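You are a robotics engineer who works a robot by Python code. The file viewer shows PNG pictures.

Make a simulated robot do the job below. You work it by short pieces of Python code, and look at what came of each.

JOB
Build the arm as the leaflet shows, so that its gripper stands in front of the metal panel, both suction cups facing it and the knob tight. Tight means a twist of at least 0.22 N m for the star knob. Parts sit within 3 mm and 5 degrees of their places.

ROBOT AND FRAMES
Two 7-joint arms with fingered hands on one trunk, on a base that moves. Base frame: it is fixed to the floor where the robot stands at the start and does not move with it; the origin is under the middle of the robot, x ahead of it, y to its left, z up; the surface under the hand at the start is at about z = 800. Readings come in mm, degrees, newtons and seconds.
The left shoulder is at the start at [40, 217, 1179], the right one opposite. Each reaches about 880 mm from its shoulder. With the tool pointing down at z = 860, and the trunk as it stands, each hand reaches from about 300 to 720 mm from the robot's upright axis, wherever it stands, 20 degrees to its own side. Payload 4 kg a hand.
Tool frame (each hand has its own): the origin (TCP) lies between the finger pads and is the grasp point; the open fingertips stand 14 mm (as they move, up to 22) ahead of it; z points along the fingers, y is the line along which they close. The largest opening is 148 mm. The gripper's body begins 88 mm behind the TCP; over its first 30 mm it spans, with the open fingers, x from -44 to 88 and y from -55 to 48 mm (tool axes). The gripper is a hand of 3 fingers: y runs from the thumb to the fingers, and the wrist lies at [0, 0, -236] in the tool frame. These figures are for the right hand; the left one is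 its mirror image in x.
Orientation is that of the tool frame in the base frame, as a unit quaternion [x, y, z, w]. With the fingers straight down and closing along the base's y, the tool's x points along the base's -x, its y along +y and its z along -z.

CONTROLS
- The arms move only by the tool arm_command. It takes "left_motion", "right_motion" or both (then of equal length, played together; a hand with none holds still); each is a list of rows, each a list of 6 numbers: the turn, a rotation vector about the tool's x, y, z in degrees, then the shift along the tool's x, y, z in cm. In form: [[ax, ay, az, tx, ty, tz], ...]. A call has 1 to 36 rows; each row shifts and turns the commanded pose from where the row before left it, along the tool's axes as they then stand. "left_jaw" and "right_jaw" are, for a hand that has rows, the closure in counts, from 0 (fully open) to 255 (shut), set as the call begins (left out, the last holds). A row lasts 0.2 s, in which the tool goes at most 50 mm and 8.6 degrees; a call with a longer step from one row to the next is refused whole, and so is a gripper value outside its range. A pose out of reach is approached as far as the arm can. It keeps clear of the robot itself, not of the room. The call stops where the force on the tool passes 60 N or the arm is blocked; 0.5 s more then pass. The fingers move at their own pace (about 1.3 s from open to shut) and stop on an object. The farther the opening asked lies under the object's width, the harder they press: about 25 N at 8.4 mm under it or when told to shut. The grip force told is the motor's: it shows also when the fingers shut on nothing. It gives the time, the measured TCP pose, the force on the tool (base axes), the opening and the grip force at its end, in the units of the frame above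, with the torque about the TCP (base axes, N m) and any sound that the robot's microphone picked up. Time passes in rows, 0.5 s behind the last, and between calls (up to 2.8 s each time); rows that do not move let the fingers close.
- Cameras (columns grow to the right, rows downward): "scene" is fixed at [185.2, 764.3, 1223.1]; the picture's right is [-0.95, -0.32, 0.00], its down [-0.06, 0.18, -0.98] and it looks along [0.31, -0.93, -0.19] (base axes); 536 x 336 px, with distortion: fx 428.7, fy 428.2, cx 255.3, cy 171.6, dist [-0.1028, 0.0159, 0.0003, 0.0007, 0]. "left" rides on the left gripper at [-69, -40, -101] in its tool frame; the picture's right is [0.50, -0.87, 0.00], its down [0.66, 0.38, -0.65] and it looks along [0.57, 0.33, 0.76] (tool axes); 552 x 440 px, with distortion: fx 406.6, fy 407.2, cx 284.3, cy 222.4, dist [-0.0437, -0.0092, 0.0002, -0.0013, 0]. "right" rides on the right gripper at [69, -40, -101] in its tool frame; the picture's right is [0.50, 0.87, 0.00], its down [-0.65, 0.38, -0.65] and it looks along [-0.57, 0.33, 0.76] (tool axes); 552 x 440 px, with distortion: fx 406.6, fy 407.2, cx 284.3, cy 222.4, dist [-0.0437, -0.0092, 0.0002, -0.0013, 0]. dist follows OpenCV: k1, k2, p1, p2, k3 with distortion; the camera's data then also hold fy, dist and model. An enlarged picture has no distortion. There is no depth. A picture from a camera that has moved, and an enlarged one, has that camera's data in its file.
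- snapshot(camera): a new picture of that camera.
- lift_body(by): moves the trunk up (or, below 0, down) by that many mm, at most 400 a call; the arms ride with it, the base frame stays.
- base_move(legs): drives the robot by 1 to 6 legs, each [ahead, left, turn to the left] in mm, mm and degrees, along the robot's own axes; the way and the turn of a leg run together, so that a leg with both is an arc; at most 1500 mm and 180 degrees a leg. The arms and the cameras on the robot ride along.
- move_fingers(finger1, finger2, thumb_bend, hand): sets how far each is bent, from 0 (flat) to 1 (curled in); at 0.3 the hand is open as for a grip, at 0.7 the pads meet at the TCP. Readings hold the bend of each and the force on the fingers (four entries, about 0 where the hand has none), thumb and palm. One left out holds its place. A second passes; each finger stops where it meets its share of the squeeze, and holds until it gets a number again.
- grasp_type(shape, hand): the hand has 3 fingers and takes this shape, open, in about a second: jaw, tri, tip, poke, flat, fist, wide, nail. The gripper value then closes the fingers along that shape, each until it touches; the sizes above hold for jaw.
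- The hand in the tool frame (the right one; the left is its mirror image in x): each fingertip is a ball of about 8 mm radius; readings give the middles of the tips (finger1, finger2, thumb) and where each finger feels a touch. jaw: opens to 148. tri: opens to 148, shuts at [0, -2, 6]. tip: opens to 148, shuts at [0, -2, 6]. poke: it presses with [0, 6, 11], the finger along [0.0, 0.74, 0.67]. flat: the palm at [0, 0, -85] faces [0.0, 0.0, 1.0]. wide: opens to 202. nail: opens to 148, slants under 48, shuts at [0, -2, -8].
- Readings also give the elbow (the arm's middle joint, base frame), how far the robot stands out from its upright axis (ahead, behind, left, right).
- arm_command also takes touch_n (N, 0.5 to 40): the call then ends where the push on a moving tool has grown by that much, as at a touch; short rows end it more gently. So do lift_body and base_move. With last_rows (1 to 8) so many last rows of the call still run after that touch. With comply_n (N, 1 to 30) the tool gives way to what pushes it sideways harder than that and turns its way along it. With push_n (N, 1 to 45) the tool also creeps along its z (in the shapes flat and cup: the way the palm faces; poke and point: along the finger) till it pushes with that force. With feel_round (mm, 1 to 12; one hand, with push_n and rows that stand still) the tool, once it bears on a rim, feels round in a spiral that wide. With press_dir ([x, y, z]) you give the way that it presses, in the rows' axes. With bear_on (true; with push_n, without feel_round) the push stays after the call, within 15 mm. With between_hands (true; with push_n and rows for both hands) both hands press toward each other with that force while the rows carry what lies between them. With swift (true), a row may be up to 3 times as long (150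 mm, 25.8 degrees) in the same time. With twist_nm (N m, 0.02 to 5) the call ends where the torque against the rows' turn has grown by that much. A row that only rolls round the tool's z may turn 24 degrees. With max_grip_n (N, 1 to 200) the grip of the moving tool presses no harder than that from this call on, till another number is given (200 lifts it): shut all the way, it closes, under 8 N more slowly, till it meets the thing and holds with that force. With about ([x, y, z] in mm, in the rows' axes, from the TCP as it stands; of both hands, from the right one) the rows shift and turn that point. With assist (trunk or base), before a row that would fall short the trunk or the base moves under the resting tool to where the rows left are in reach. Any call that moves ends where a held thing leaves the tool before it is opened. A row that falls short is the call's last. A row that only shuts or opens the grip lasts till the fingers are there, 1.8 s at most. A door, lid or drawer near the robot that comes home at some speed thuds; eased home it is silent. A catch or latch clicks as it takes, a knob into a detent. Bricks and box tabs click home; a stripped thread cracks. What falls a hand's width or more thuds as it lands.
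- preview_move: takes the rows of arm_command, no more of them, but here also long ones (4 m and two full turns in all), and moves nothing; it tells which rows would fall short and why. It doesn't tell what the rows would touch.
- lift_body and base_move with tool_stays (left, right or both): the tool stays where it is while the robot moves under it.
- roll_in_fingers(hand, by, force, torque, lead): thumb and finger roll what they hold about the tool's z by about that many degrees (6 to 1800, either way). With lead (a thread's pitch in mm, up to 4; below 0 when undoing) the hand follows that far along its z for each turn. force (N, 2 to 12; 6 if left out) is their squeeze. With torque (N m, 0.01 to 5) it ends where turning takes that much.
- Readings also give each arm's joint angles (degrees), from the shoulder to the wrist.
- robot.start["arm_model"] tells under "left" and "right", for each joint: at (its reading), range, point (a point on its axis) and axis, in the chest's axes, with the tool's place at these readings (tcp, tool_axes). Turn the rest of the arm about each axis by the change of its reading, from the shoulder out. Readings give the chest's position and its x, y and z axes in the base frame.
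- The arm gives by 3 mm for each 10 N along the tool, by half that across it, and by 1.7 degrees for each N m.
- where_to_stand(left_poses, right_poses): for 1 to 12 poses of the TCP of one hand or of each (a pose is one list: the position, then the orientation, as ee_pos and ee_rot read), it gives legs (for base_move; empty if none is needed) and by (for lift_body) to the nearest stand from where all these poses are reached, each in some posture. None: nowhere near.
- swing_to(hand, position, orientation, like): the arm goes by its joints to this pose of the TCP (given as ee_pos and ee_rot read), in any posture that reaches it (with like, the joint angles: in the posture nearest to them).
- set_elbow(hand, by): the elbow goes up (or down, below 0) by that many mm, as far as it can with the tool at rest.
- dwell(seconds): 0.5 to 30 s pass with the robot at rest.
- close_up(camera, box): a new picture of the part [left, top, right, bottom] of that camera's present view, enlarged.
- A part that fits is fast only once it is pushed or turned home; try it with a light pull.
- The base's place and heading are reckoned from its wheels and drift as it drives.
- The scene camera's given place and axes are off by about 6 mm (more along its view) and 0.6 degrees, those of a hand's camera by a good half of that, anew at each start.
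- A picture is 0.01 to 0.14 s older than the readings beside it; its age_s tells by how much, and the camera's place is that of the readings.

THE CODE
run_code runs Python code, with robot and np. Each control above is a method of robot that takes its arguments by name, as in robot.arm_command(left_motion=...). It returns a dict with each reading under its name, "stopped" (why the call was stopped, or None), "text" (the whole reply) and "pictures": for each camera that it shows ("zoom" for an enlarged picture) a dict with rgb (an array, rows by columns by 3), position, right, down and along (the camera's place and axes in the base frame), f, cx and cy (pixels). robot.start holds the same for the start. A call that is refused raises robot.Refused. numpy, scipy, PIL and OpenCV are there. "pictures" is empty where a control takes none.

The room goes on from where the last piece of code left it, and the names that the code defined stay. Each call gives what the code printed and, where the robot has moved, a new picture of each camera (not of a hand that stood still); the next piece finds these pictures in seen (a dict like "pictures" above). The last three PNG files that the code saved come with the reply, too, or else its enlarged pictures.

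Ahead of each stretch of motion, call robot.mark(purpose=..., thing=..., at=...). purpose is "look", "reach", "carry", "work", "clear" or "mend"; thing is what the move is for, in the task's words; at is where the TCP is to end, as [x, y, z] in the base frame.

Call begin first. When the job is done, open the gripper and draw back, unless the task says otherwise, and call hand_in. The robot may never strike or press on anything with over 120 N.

Request:
begin()

```text
The code runs in /workdir/runs/start0.
t: 0.0
left_ee_pos: [452.8, -22.8, 1174.7]
left_ee_rot: [-0.001, 1.0, 0.0, 0.0]
left_force: [0.0, -0.5, 1.0]
left_ft_torque: [0.0, -0.01, 0.0]
left_finger_gap: 147.8
left_finger_force: 0.1
left_shape: jaw
left_bend: [0.3, 0.3, 0.3]
left_finger forces: [0.1, 0.0, 0.0, 0.1, 0.0, 0.1]
left_fingertips: [[-70.9, 41.4, 6.1], [70.9, 41.3, 5.1], [-0.3, -82.3, 6.5]]
left_joint angles: [117.6, 8.3, -86.6, 82.9, -107.1, 124.3, -55.6]
left_elbow: [362.2, 237.1, 1349.5]
right_ee_pos: [385.5, -396.0, 1221.1]
right_ee_rot: [0.002, 1.0, 0.001, -0.001]
right_force: [-0.1, -0.2, 0.2]
right_ft_torque: [0.02, 0.0, 0.01]
right_finger_gap: 147.9
right_finger_force: 0.1
right_shape: jaw
right_bend: [0.3, 0.3, 0.3]
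right_finger forces: [0.1, 0.0, 0.0, 0.1, 0.0, 0.0]
right_fingertips: [[70.9, 41.0, 6.3], [-70.9, 41.8, 6.3], [-0.2, -81.7, 6.1]]
right_joint angles: [-10.9, 132.5, 25.1, 97.2, -84.9, 113.4, 75.0]
right_elbow: [114.6, -477.7, 1427.6]
trunk travel left (down, up): [-350.0, 156.0]
robot x, y, heading: [2.4, -0.3, -0.2]
stands out: [547.0, 276.0, 299.0, 559.0]
chest position: [3.9, -2.2, 1178.2]
chest axes: [[1.0, 0.0, -0.0039], [0.0, 1.0, 0.0017], [0.0039, -0.0017, 1.0]]
at 0 s; pictures: scene, right, left
```

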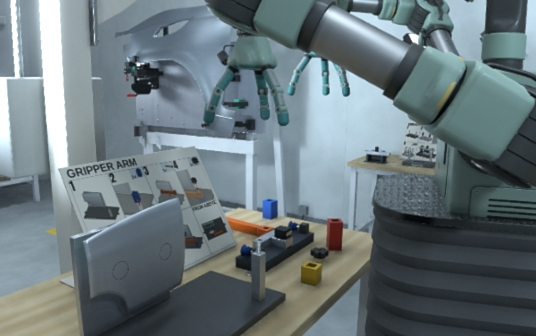

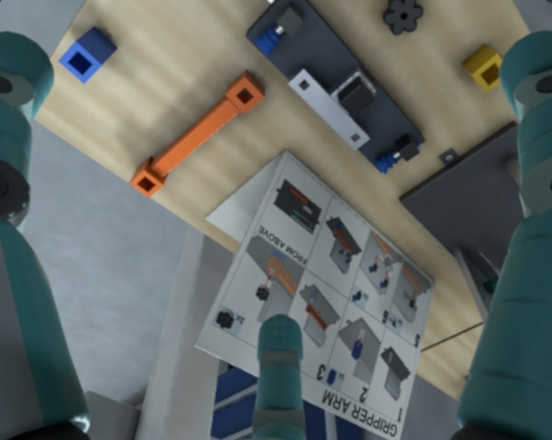

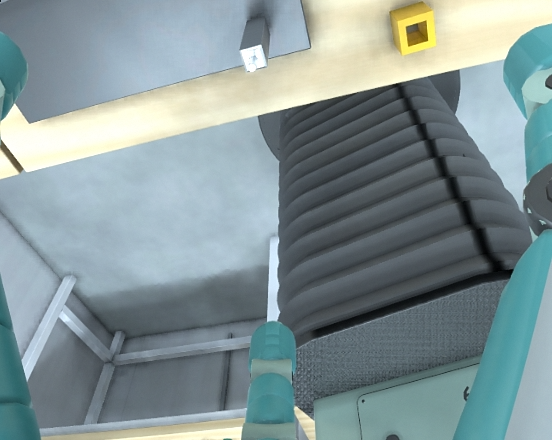

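```python
import numpy as np, cv2
from PIL import Image
print(robot.start.keys())
for k,v in robot.start['pictures'].items():
    print(k,{a:(b if a!='rgb' else b.shape) for a,b in v.items()})
def save(p,name,scale=1,rot=0):
    im=Image.fromarray(np.asarray(p['rgb']).astype(np.uint8))
    if scale!=1: im=im.resize((int(im.width*scale),int(im.height*scale)),Image.LANCZOS)
    if rot: im=im.rotate(rot,expand=True,resample=Image.BICUBIC)
    im.save(name)
r=robot.close_up(camera='right',box=[190,145,440,440])
z=r['pictures']['zoom']; print({a:(b if a!='rgb' else b.shape) for a,b in z.items()})
save(z,'a.png',rot=200-40)
r=robot.close_up(camera='scene',box=[50,135,250,285])
save(r['pictures']['zoom'],'b.png')
r=robot.close_up(camera='scene',box=[200,180,370,310])
save(r['pictures']['zoom'],'c.png')
```

```text
dict_keys(['stopped', 'text', 't', 'left_ee_pos', 'left_ee_rot', 'left_force', 'left_ft_torque', 'left_finger_gap', 'left_finger_force', 'left_shape', 'left_bend', 'left_finger forces', 'left_fingertips', 'left_joint angles', 'left_elbow', 'right_ee_pos', 'right_ee_rot', 'right_force', 'right_ft_torque', 'right_finger_gap', 'right_finger_force', 'right_shape', 'right_bend', 'right_finger forces', 'right_fingertips', 'right_joint angles', 'right_elbow', 'trunk travel left (down, up)', 'robot x, y, heading', 'stands out', 'chest position', 'chest axes', 'pictures', 'arm_model'])
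scene {'position': array([ 185.2,  764.3, 1223.1]), 'right': array([-0.9482, -0.3177,  0.    ]), 'down': array([-0.0608,  0.1815, -0.9815]), 'along': array([ 0.3118, -0.9307, -0.1914]), 'f': 428.7, 'cx': 255.3, 'cy': 171.6, 'fy': 428.2, 'dist': array([-0.1028,  0.0159,  0.0003,  0.0007,  0.    ]), 'model': 'radial', 'age_s': 0.022, 'rgb': (336, 536, 3)}
right {'position': array([ 315.3, -436.7, 1322.7]), 'right': array([-4.973e-01,  8.675e-01,  3.000e-04]), 'down': array([0.6559, 0.3758, 0.6546]), 'along': array([ 0.5678,  0.3258, -0.7559]), 'f': 406.6, 'cx': 284.3, 'cy': 222.4, 'fy': 407.2, 'dist': array([-0.0437, -0.0092,  0.0002, -0.0013,  0.    ]), 'model': 'radial', 'age_s': 0.048, 'rgb': (440, 552, 3)}
left {'position': array([ 519.3,  -62.9, 1274.4]), 'right': array([-0.4997, -0.8662, -0.    ]), 'down': array([-0.6563,  0.3785,  0.6526]), 'along': array([-0.5653,  0.3261, -0.7577]), 'f': 406.6, 'cx': 284.3, 'cy': 222.4, 'fy': 407.2, 'dist': array([-0.0437, -0.0092,  0.0002, -0.0013,  0.    ]), 'model': 'radial', 'age_s': 0.05, 'rgb': (440, 552, 3)}
{'position': array([ 315.3, -436.7, 1322.7]), 'right': array([-4.973e-01,  8.675e-01,  3.000e-04]), 'down': array([0.6559, 0.3758, 0.6546]), 'along': array([ 0.5678,  0.3258, -0.7559]), 'f': 599.7, 'cx': 228.8, 'cy': 115.0, 'age_s': 0.048, 'rgb': (443, 552, 3)}
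at 0 s; pictures: a.png, b.png, c.png
```

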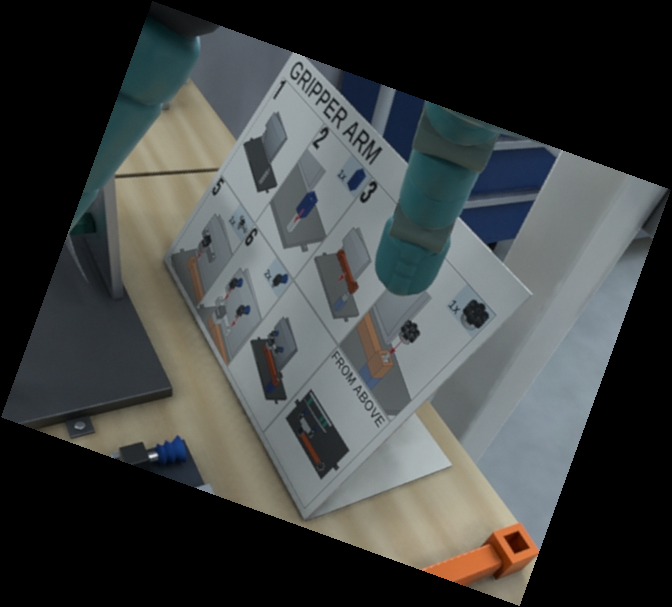

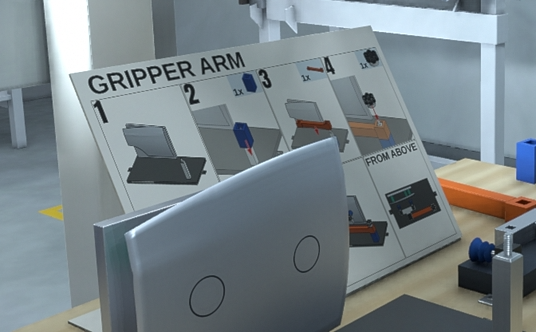

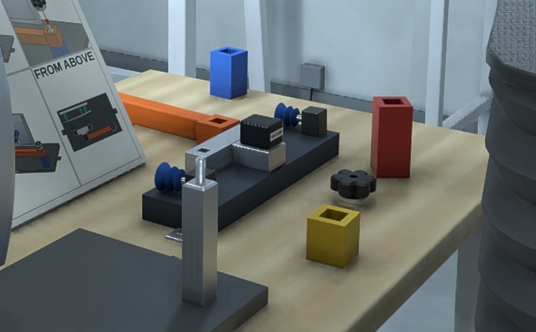

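```python
from scipy.spatial.transform import Rotation as Rot
def zoom(cam,box):
    return robot.close_up(camera=cam,box=[int(b) for b in box])['pictures']['zoom']
def ray(p,u,v):
    if 'dist' in p and p.get('dist') is not None:
        K=np.array([[p['f'],0,p['cx']],[0,p.get('fy',p['f']),p['cy']],[0,0,1]])
        x,y=cv2.undistortPoints(np.array([[[u,v]]],float),K,np.array(p['dist'],float))[0,0]
    else:
        x=(u-p['cx'])/p['f']; y=(v-p['cy'])/p['f']
    d=x*np.array(p['right'])+y*np.array(p['down'])+np.array(p['along'])
    return d/np.linalg.norm(d)
def onz(p,u,v,z):
    d=ray(p,u,v); o=np.array(p['position'],float)
    return o+d*(z-o[2])/d[2]
def proj(p,P):
    P=np.asarray(P,float); D=P-np.array(p['position'])
    x=D@np.array(p['right']); y=D@np.array(p['down']); w=D@np.array(p['along'])
    x=x/w;y=y/w
    if p.get('dist') is not None:
        k1,k2,p1,p2,k3=p['dist']; r2=x*x+y*y
        c=1+k1*r2+k2*r2*r2+k3*r2**3
        x,y=x*c+2*p1*x*y+p2*(r2+2*x*x), y*c+p1*(r2+2*y*y)+2*p2*x*y
    return np.stack([p['f']*x+p['cx'],p.get('fy',p['f'])*y+p['cy']],-1)
def tri(obs):
    A=np.zeros((3,3));b=np.zeros(3)
    for p,u,v in obs:
        d=ray(p,u,v);M=np.eye(3)-np.outer(d,d);A+=M;b+=M@np.array(p['position'])
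    X=np.linalg.solve(A,b)
    res=[np.linalg.norm(np.cross(X-np.array(p['position']),ray(p,u,v))) for p,u,v in obs]
    return X,res
S0=robot.start['pictures']
# leaflet corners
R0=S0['right'];C0=S0['scene']
print(tri([(R0,286,149),(C0,237,245)]))
print(tri([(R0,195,347),(C0,197,146.5)]))
print(tri([(R0,416,442),(C0,59,169)]))
def warp(p,O,U,V,w,h,s):
    uu,vv=np.meshgrid(np.arange(int(w*s))/s,np.arange(int(h*s))/s)
    P=np.asarray(O)+uu[...,None]*np.asarray(U)+vv[...,None]*np.asarray(V)
    q=proj(p,P).astype(np.float32)
    return cv2.remap(np.asarray(p['rgb']).astype(np.uint8),q[...,0],q[...,1],cv2.INTER_CUBIC)
BR=tri([(R0,286,149),(C0,237,245)])[0];TR=tri([(R0,195,347),(C0,197,146.5)])[0];TL=tri([(R0,416,442),(C0,59,169)])[0]
U=(TR-TL);W=np.linalg.norm(U);U/=W;V=BR-TR;H=np.linalg.norm(V);V/=H
print(W,H,U,V,U@V)
zs=[]
for bx in ([340,215,440,315],[280,200,380,300],[250,150,350,250],[200,220,300,320],[200,270,300,370],[280,270,380,370],[330,320,430,420],[260,320,360,420],[340,260,440,360]):
    zs.append(zoom('right',bx))
def mosaic(zs,O,U,V,w,h,s):
    uu,vv=np.meshgrid(np.arange(int(w*s))/s,np.arange(int(h*s))/s)
    P=np.asarray(O)+uu[...,None]*np.asarray(U)+vv[...,None]*np.asarray(V)
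    acc=np.zeros(uu.shape+(3,));ws=np.zeros(uu.shape)
    for p in zs:
        q=proj(p,P).astype(np.float32);hh,ww=p['rgb'].shape[:2]
        wt=np.clip(np.minimum(np.minimum(q[...,0],ww-1-q[...,0]),np.minimum(q[...,1],hh-1-q[...,1])),0,30)
        im=cv2.remap(np.asarray(p['rgb']).astype(np.uint8),q[...,0],q[...,1],cv2.INTER_CUBIC)
        acc+=im*wt[...,None];ws+=wt
    return (acc/np.maximum(ws,1e-6)[...,None]).astype(np.uint8)
m=mosaic(zs,TL,U,V,W,H,4)
Image.fromarray(m).save('a.png')
```

```text
(array([ 586.07950404, -279.07470608,  798.01731367]), [np.float64(2.0584648698074335), np.float64(2.058464869807396)])
(array([ 723.45412542, -320.63818828, 1063.12778806]), [np.float64(1.8791914302458206), np.float64(1.8791914302458586)])
(array([ 820.82323247,  104.95383599, 1064.37916585]), [np.float64(3.0349500631199637), np.float64(3.034950063119727)])
436.59005953215 301.46786443592504 [-0.22302181 -0.97480924 -0.00286625] [-0.45568579  0.13787036 -0.87939879] -0.030248847406488494
at 0 s; pictures: a.png
```

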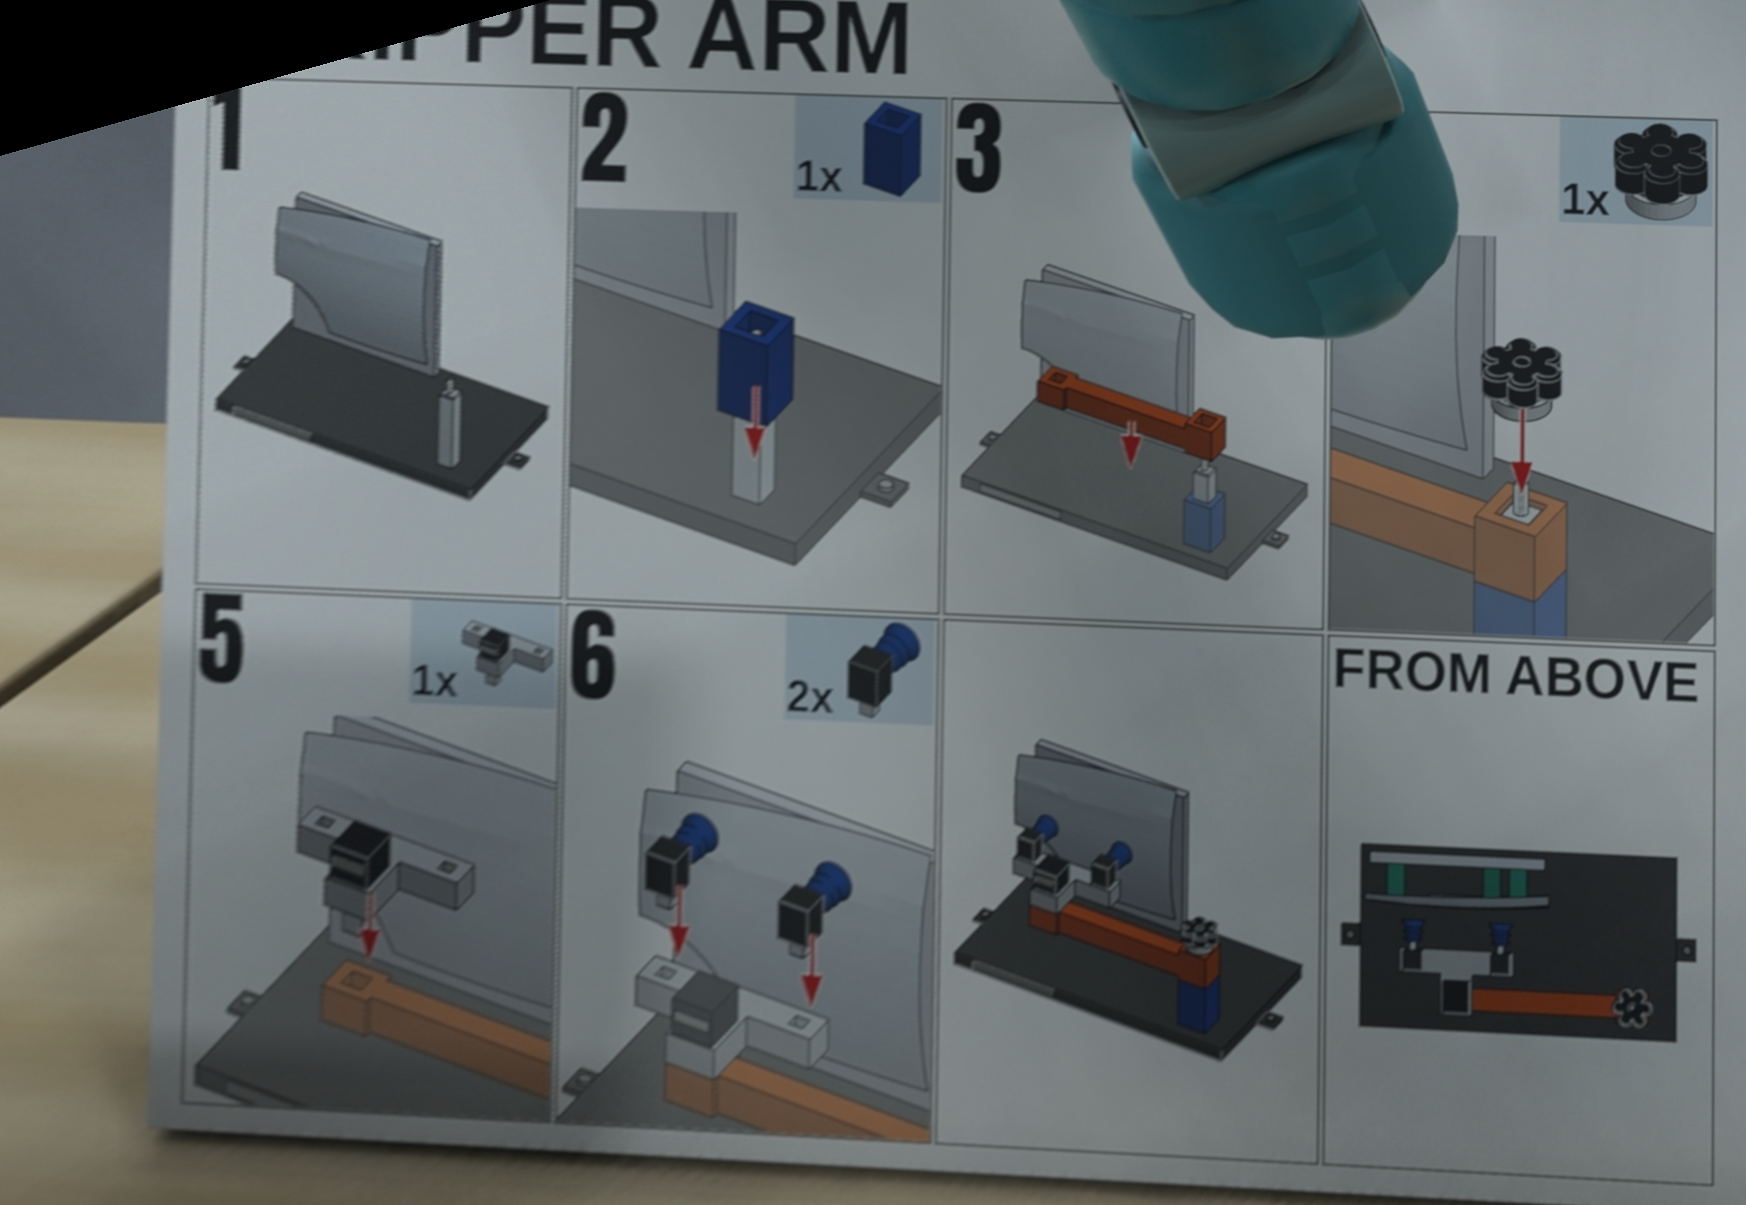

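```python
Z={}
Z['r_blue']=zoom('right',[40,10,140,100])
Z['r_beam']=zoom('right',[120,60,280,205])
Z['r_tray']=zoom('right',[235,0,445,185])
for k,n in zip(['r_blue','r_beam','r_tray'],'abc'): save(Z[k],n+'.png',2)
```

```text
at 0 s; pictures: a.png, b.png, c.png
```

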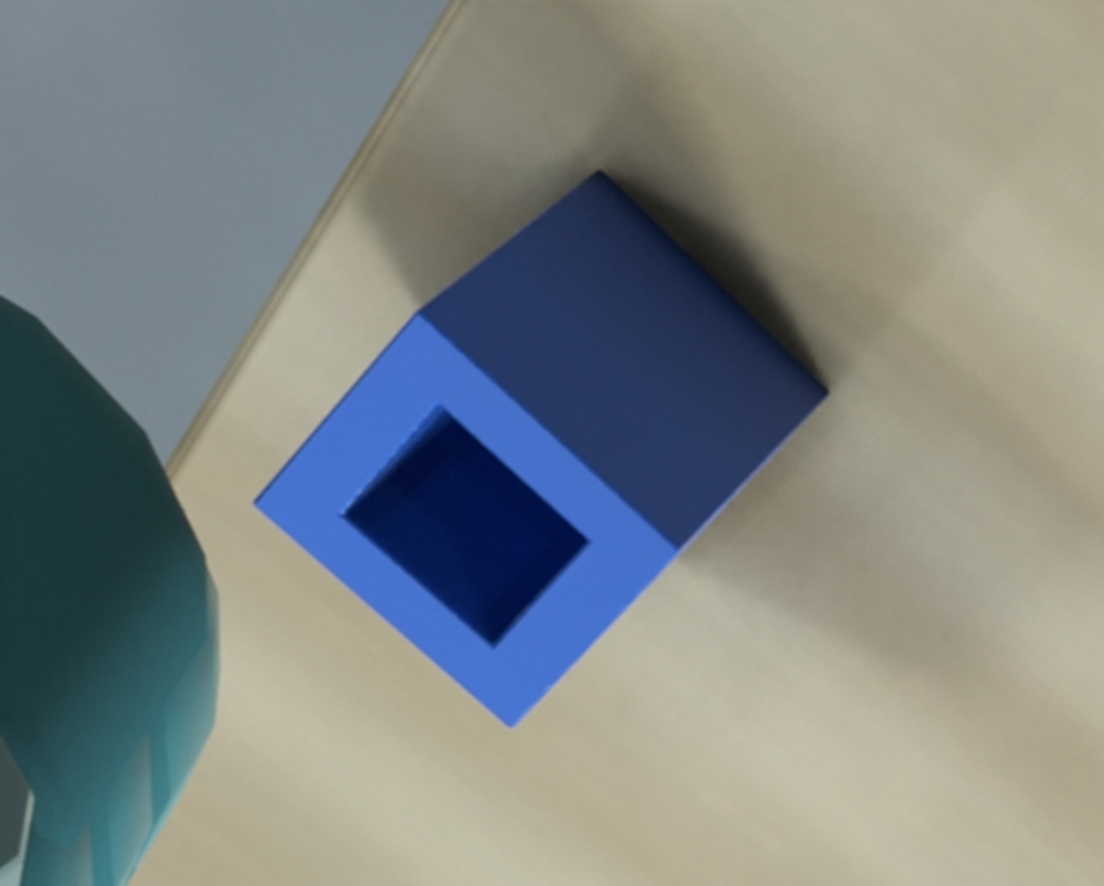

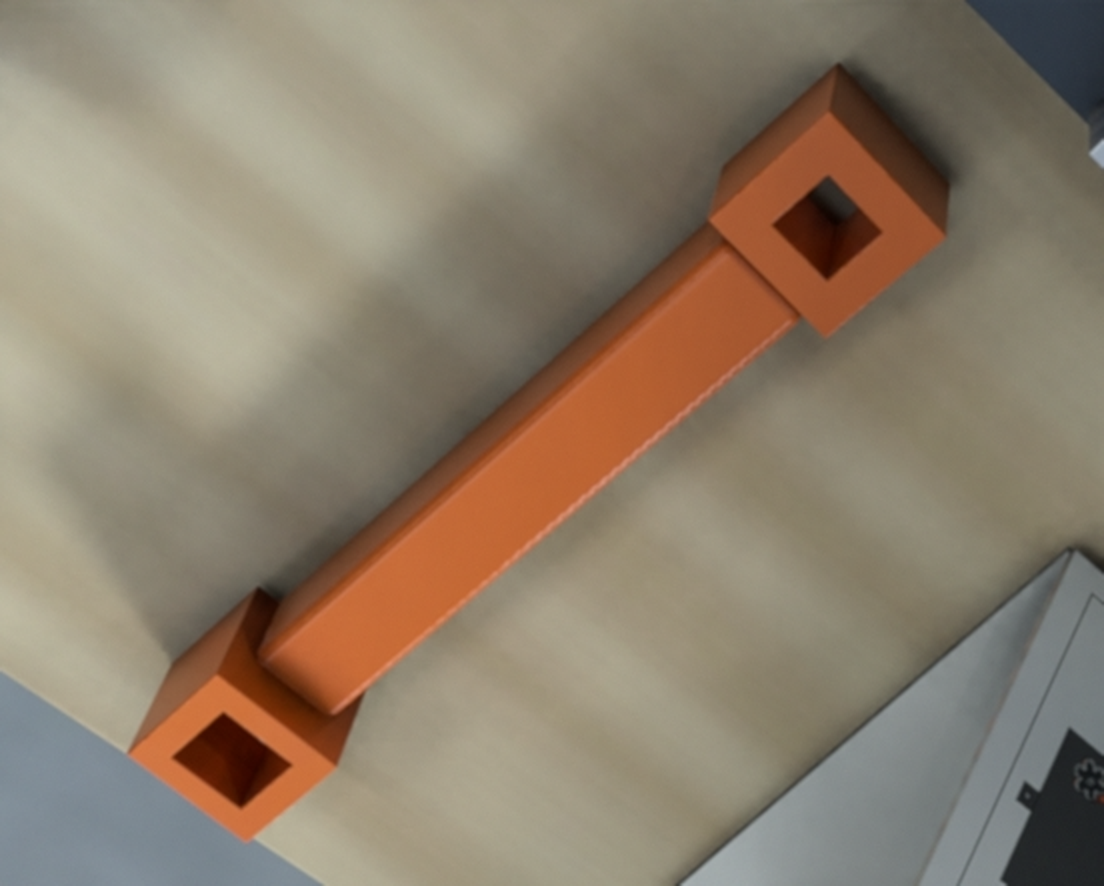

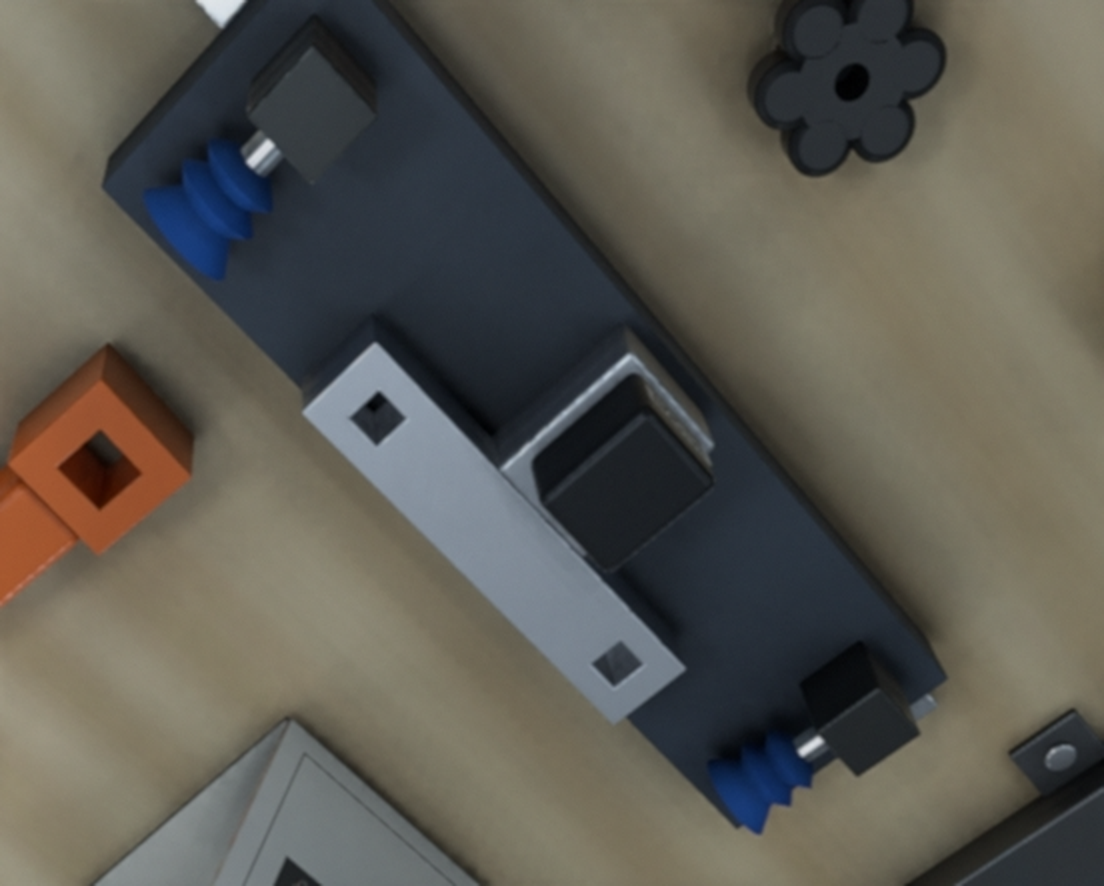

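```python
Z['s_tray']=zoom('scene',[228,205,328,280])
Z['s_blue']=zoom('scene',[215,185,305,245])
Z['s_post']=zoom('scene',[225,232,335,312])
for k,n in zip(['s_tray','s_blue','s_post'],'abc'): save(Z[k],n+'.png',2)
```

```text
at 0 s; pictures: a.png, b.png, c.png
```

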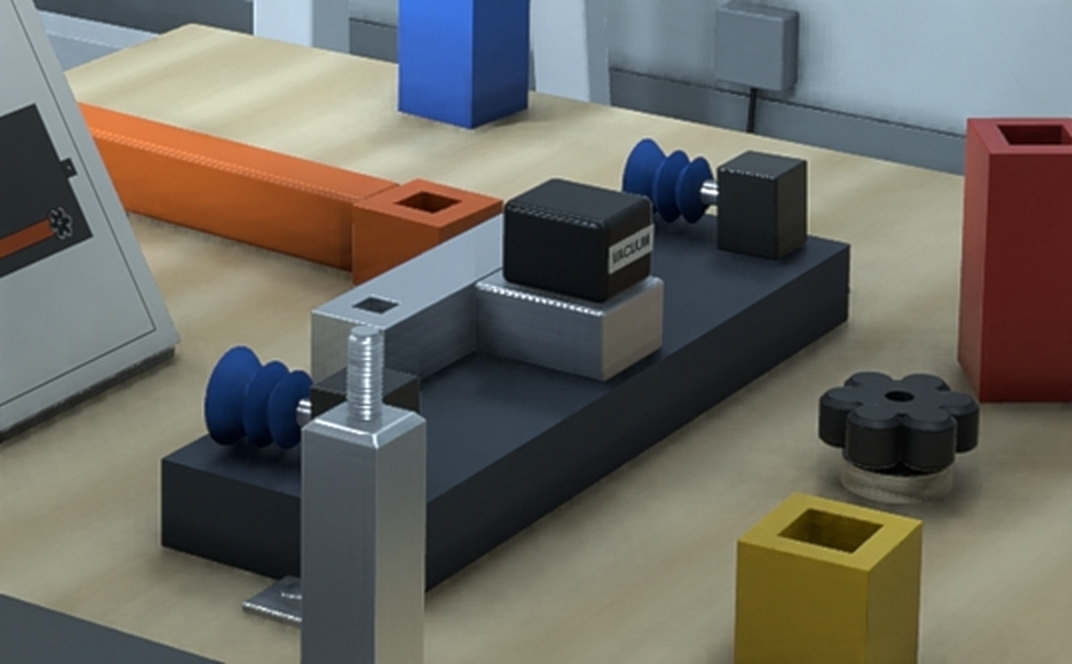

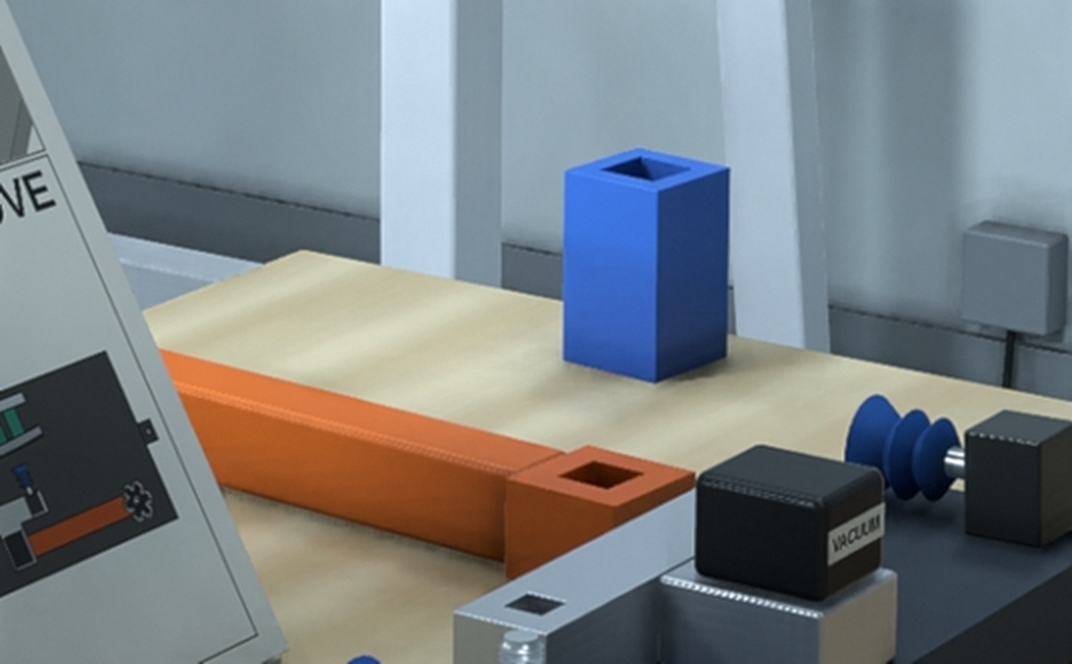

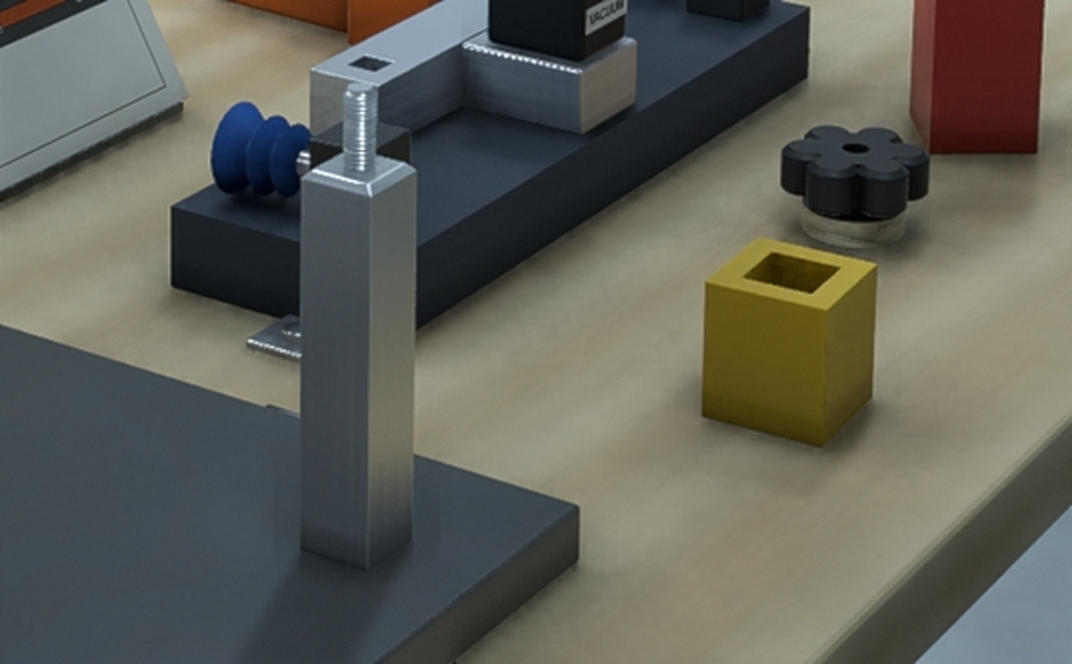

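```python
Z['l_post']=zoom('left',[210,0,320,88])
Z['r_knob']=zoom('right',[365,0,465,80])
Z['l_yel']=zoom('left',[365,0,465,80])
for k,n in zip(['l_post','r_knob','l_yel'],'abc'): save(Z[k],n+'.png',2)
print(robot.start['arm_model'])
```

```text
{'left': {'at': [117.61, 8.27, -86.58, 82.86, -107.05, 124.3, -55.57], 'range': [[-66.0, 170.0], [-23.0, 147.0], [-147.0, 147.0], [2.0, 144.0], [-164.0, 164.0], [-164.0, 164.0], [-172.0, 172.0]], 'point': [[35.5, 148.4, 0.7], [35.5, 218.6, 0.6], [131.3, 234.4, 51.2], [358.1, 241.7, 172.9], [402.2, 164.2, 202.0], [441.3, -17.5, 235.7], [441.8, -17.7, 180.7]], 'axis': [[0.0, -1.0, 0.0017], [-0.4668, 0.0015, 0.8843], [-0.8751, -0.1447, -0.4617], [0.4736, -0.0606, -0.8786], [-0.2072, 0.962, -0.178], [0.4848, 0.717, 0.5008], [-0.0076, 0.0042, 1.0]], 'slides': [False, False, False, False, False, False, False], 'tcp': [443.1, -18.5, 0.0], 'tool_axes': [[-1.0, -0.0014, -0.0076], [-0.0014, 1.0, -0.0042], [0.0076, -0.0042, -1.0]]}, 'right': {'at': [-10.85, 132.5, 25.06, 97.22, -84.87, 113.42, 74.95], 'range': [[-66.0, 170.0], [-23.0, 147.0], [-147.0, 147.0], [2.0, 144.0], [-164.0, 164.0], [-164.0, 164.0], [-172.0, 172.0]], 'point': [[35.5, -144.4, 1.2], [35.5, -214.6, 1.3], [49.1, -295.2, 74.2], [109.5, -474.8, 248.5], [199.0, -462.2, 273.7], [373.6, -391.1, 284.0], [374.1, -391.2, 229.0]], 'axis': [[0.0, -1.0, 0.0017], [-0.9828, 0.0003, 0.1845], [0.1246, -0.7362, 0.6652], [-0.2931, 0.6132, 0.7335], [0.9247, 0.3766, 0.0547], [0.2305, 0.8347, -0.5001], [0.0084, -0.0023, -1.0]], 'slides': [False, False, False, False, False, False, False], 'tcp': [375.6, -391.6, 48.4], 'tool_axes': [[-1.0, 0.0018, -0.0084], [0.0018, 1.0, -0.0023], [0.0084, -0.0023, -1.0]]}}
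at 0 s; pictures: a.png, b.png, c.png
```

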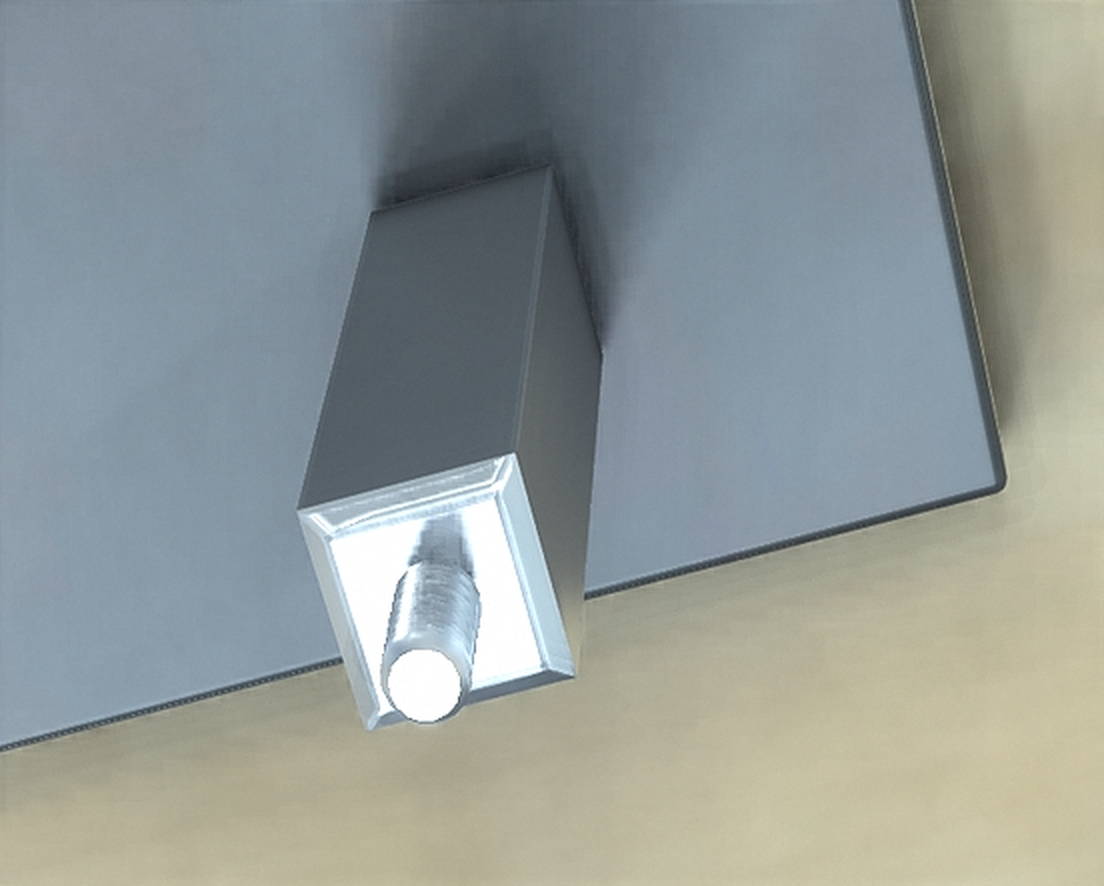

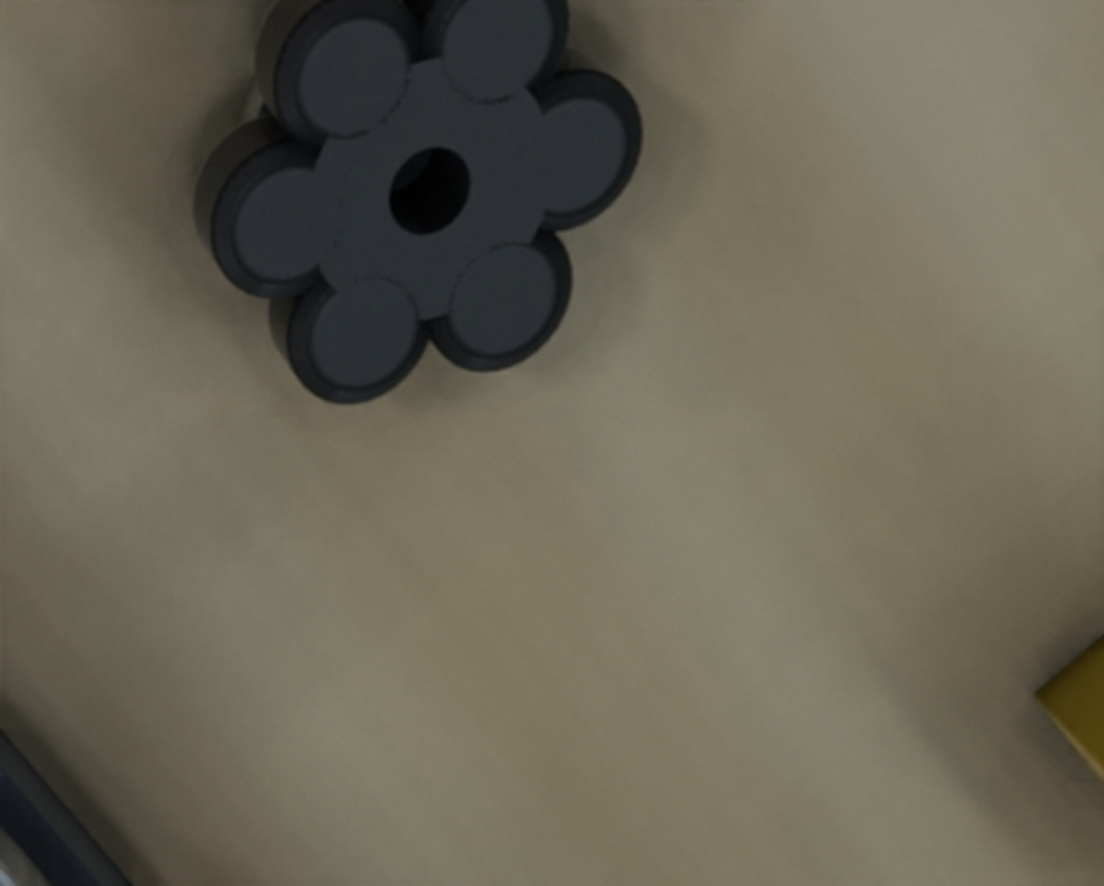

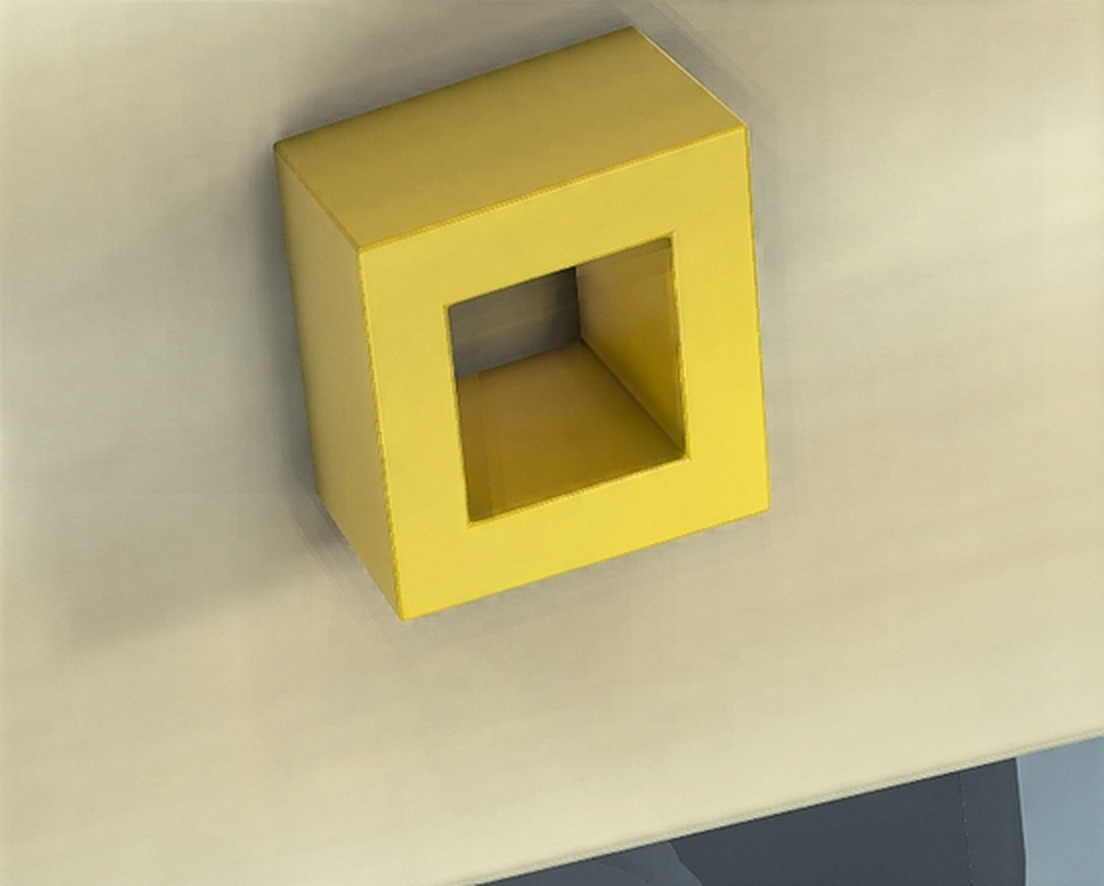

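```python
np.set_printoptions(precision=1,suppress=True,linewidth=160)
def h(u,v,s=2): return ((u+.5)/s-.5,(v+.5)/s-.5)
def O(k,u,v,s=2): return (Z[k],)+h(u,v,s)
def pz(k,pts,z,s=2):
    P=np.array([onz(*O(k,u,v,s),z) for u,v in pts]); return P
def desc(P):
    n=len(P)
    e=[P[(i+1)%n]-P[i] for i in range(n)]
    print(' c',P.mean(0),'len',np.array([np.linalg.norm(x) for x in e]),'ang',np.array([np.degrees(np.arctan2(x[1],x[0])) for x in e]))
print('blue bottom',pz('r_blue',[(601,170),(829,391)],800), pz('s_blue',[(563,360),(655,381),(727,358)],800))
rb=[(418,312),(680,550),(512,728),(254,502)]
sb=[(729,168),(657,190),(566,170),(640,149)]
for a,b in zip(rb,sb): print(tri([O('r_blue',*a),O('s_blue',*b)]))
print(tri([O('r_blue',601,170),O('s_blue',727,358)]),tri([O('r_blue',829,391),O('s_blue',655,381)]))
print('yellow')
ly=[(360,249),(747,126),(770,510),(402,620)]
sy=[(706,281),(759,239),(877,263),(828,309)]
for a,b in zip(ly,sy): print(tri([O('l_yel',*a),O('s_post',*b)]))
print(tri([O('l_yel',274,146),O('s_post',703,416)]),tri([O('l_yel',318,497),O('s_post',823,446)]))
print('post')
print(tri([O('l_post',422,685),O('s_post',360,88)]))
for a,b in zip([(298,511),(577,677),(369,730)],[(301,179),(416,171),(372,198)]): print(tri([O('l_post',*a),O('s_post',*b)]))
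print(tri([O('l_post',371,211),O('s_post',300,549)]),tri([O('l_post',603,352),O('s_post',411,539)]))
print('plate corner',tri([O('l_post',1003,487),O('s_post',579,506)]))
print('knob',tri([O('r_knob',430,190),O('s_tray',899,396)]))
print('holes',tri([O('r_tray',617,664),O('s_tray',376,304)]),tri([O('r_beam',828,228),O('s_tray',430,202)]))
```

```text
blue bottom [[ 548.  -568.8  800. ]
 [ 560.8 -536.2  800. ]] [[ 597.6 -540.9  800. ]
 [ 565.2 -529.5  800. ]
 [ 551.1 -558.6  800. ]]
(array([ 552.2, -569.9,  855.5]), [np.float64(2.1112734857859294), np.float64(2.1112734857859015)])
(array([ 564.9, -536.4,  856. ]), [np.float64(2.261656494478721), np.float64(2.2616564944784736)])
(array([ 597.7, -549.5,  856.1]), [np.float64(1.9851746311412206), np.float64(1.9851746311412048)])
(array([ 584.6, -582.9,  855.6]), [np.float64(1.803324096827332), np.float64(1.8033240968273447)])
(array([ 552.2, -569.8,  795.7]), [np.float64(2.0954963499278367), np.float64(2.0954963499276427)]) (array([ 565. , -536.6,  796.8]), [np.float64(2.428311099773778), np.float64(2.4283110997740227)])
yellow
(array([ 369. , -106.5,  838. ]), [np.float64(1.2553693000062913), np.float64(1.255369300006449)])
(array([ 361.3, -141.3,  837.4]), [np.float64(1.6035384683064875), np.float64(1.6035384683065914)])
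(array([ 326.8, -133.2,  838.3]), [np.float64(1.6212594441389365), np.float64(1.6212594441388684)])
(array([334.3, -98.6, 838.2]), [np.float64(1.2095652919728956), np.float64(1.20956529197296)])
(array([ 369. , -106.2,  798.8]), [np.float64(1.2222798076790788), np.float64(1.2222798076792711)]) (array([334.4, -98.3, 799.1]), [np.float64(1.2800580760846374), np.float64(1.2800580760846398)])
post
(array([426.5,  22.7, 931.7]), [np.float64(0.4466031538652492), np.float64(0.4466031538651941)])
(array([439. ,  29.3, 909.9]), [np.float64(0.503888815228276), np.float64(0.5038888152282289)])
(array([414.4,  15.6, 909.9]), [np.float64(0.7483417793085129), np.float64(0.7483417793084803)])
(array([419.6,  34.6, 909.7]), [np.float64(0.5017662706451972), np.float64(0.5017662706452207)])
(array([439.6,  29.2, 814.7]), [np.float64(0.4175094901818522), np.float64(0.41750949018178574)]) (array([415.4,  15.2, 814.5]), [np.float64(0.7518824314986745), np.float64(0.751882431498718)])
plate corner (array([381. , -15.9, 813.8]), [np.float64(0.9379686633058428), np.float64(0.9379686633057437)])
knob (array([ 353.9, -256.8,  821.2]), [np.float64(2.028715671120831), np.float64(2.028715671120863)])
holes (array([ 501.5, -221.7,  843.6]), [np.float64(1.956491251236723), np.float64(1.956491251237019)]) (array([ 531.3, -371.8,  823.8]), [np.float64(1.8699754783996865), np.float64(1.869975478399771)])
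at 0 s; pictures: none, as the robot has not moved
```

```python
Z['s_panel']=zoom('scene',[50,185,290,336])
Z['s_hand']=zoom('scene',[180,20,360,135])
Z['r_plate']=zoom('right',[390,100,552,330])
for k,n in zip(['s_panel','s_hand','r_plate'],'abc'): save(Z[k],n+'.png',2)
print('blue top');desc(pz('r_blue',rb,857));desc(pz('r_blue',[(441,404),(592,542),(494,649),(338,515)],857))
print('yellow top');desc(pz('l_yel',ly,838));desc(pz('l_yel',[(447,305),(674,235),(688,458),(469,524)],838))
print('post');desc(pz('l_post',[(298,511),(514,452),(577,677),(369,730)],910));desc(pz('l_post',[(329,541),(499,494),(547,667)],912))
print('beam small');desc(pz('r_beam',[(829,110),(946,236),(826,338),(708,219)],824));desc(pz('r_beam',[(829,175),(883,232),(827,281),(772,226)],824))
print(pz('r_beam',[(839,63),(949,183)],797))
print('beam tall');
for z in (830,834,838):
    desc(pz('r_beam',[(218,675),(336,765),(248,842),(128,751)],z));desc(pz('r_beam',[(226,712),(292,764),(241,808),(172,758)],z))
print(pz('r_beam',[(259,587)],797))
print('cross');desc(pz('r_tray',[(375,342),(686,668),(616,723),(303,411)],843.6));desc(pz('r_tray',[(379,391),(406,419),(378,446),(350,418)],843.6));desc(pz('r_tray',[(617,641),(642,663),(615,688),(592,664)],843.6))
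```

```text
blue top
 c [ 571.9 -559.4  857. ] len [35.6 35.5 35.6 35. ] ang [  69.1  -21.6 -111.7  158.4]
 c [ 572.2 -559.4  857. ] len [20.7 20.9 21.2 21.3] ang [  68.4  -21.3 -110.5  157.3]
yellow top
 c [ 346.4 -120.4  838. ] len [35.7 35.8 35.8 35.7] ang [-102.8  167.3   77.1  -12.9]
 c [ 346.3 -120.5  838. ] len [21.2 20.9 21.1 21. ] ang [-103.1  166.8   77.1  -12.9]
post
 c [426.2  22.2 910. ] len [20.  20.2 19.8 20.1] ang [-105.5  164.3   74.1  -15.2]
 c [427.8  19.  912. ] len [15.7 15.5 21.9] ang [-105.2  164.    29.8]
beam small
 c [ 529.2 -372.4  824. ] len [35.6 35.7 35.7 35.7] ang [  70.4  -19.4 -109.5  160.5]
 c [ 529.4 -372.2  824. ] len [16.4 16.7 16.4 16.9] ang [  70.5  -19.  -108.8  160.8]
[[ 506.5 -382.9  797. ]
 [ 518.2 -350.1  797. ]]
beam tall
 c [ 722.  -439.9  830. ] len [35.1 36.  36.5 35. ] ang [  71.   -18.6 -110.5  159.1]
 c [ 722.4 -439.7  830. ] len [20.1 20.6 20.5 21.3] ang [  69.5  -19.3 -108.5  159.6]
 c [ 718.7 -439.8  834. ] len [34.8 35.7 36.2 34.8] ang [  71.   -18.6 -110.5  159.1]
 c [ 719.1 -439.7  834. ] len [19.9 20.4 20.3 21.1] ang [  69.5  -19.3 -108.5  159.6]
 c [ 715.4 -439.8  838. ] len [34.5 35.4 35.9 34.5] ang [  71.   -18.6 -110.5  159.1]
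 c [ 715.8 -439.7  838. ] len [19.7 20.2 20.1 20.9] ang [  69.5  -19.3 -108.5  159.6]
[[ 694.7 -450.3  797. ]]
cross
 c [ 485.6 -270.4  843.6] len [129.7  25.3 129.9  25.3] ang [  74.5  -15.1 -105.5  164.4]
 c [ 472.6 -318.4  843.6] len [10.3 10.1 10.6 10.1] ang [  74.4  -14.4 -105.2  164. ]
 c [ 499.6 -222.4  843.6] len [10.5 10.5 10.7  9.6] ang [  78.5  -10.2 -106.3  169. ]
at 0 s; pictures: a.png, b.png, c.png
```

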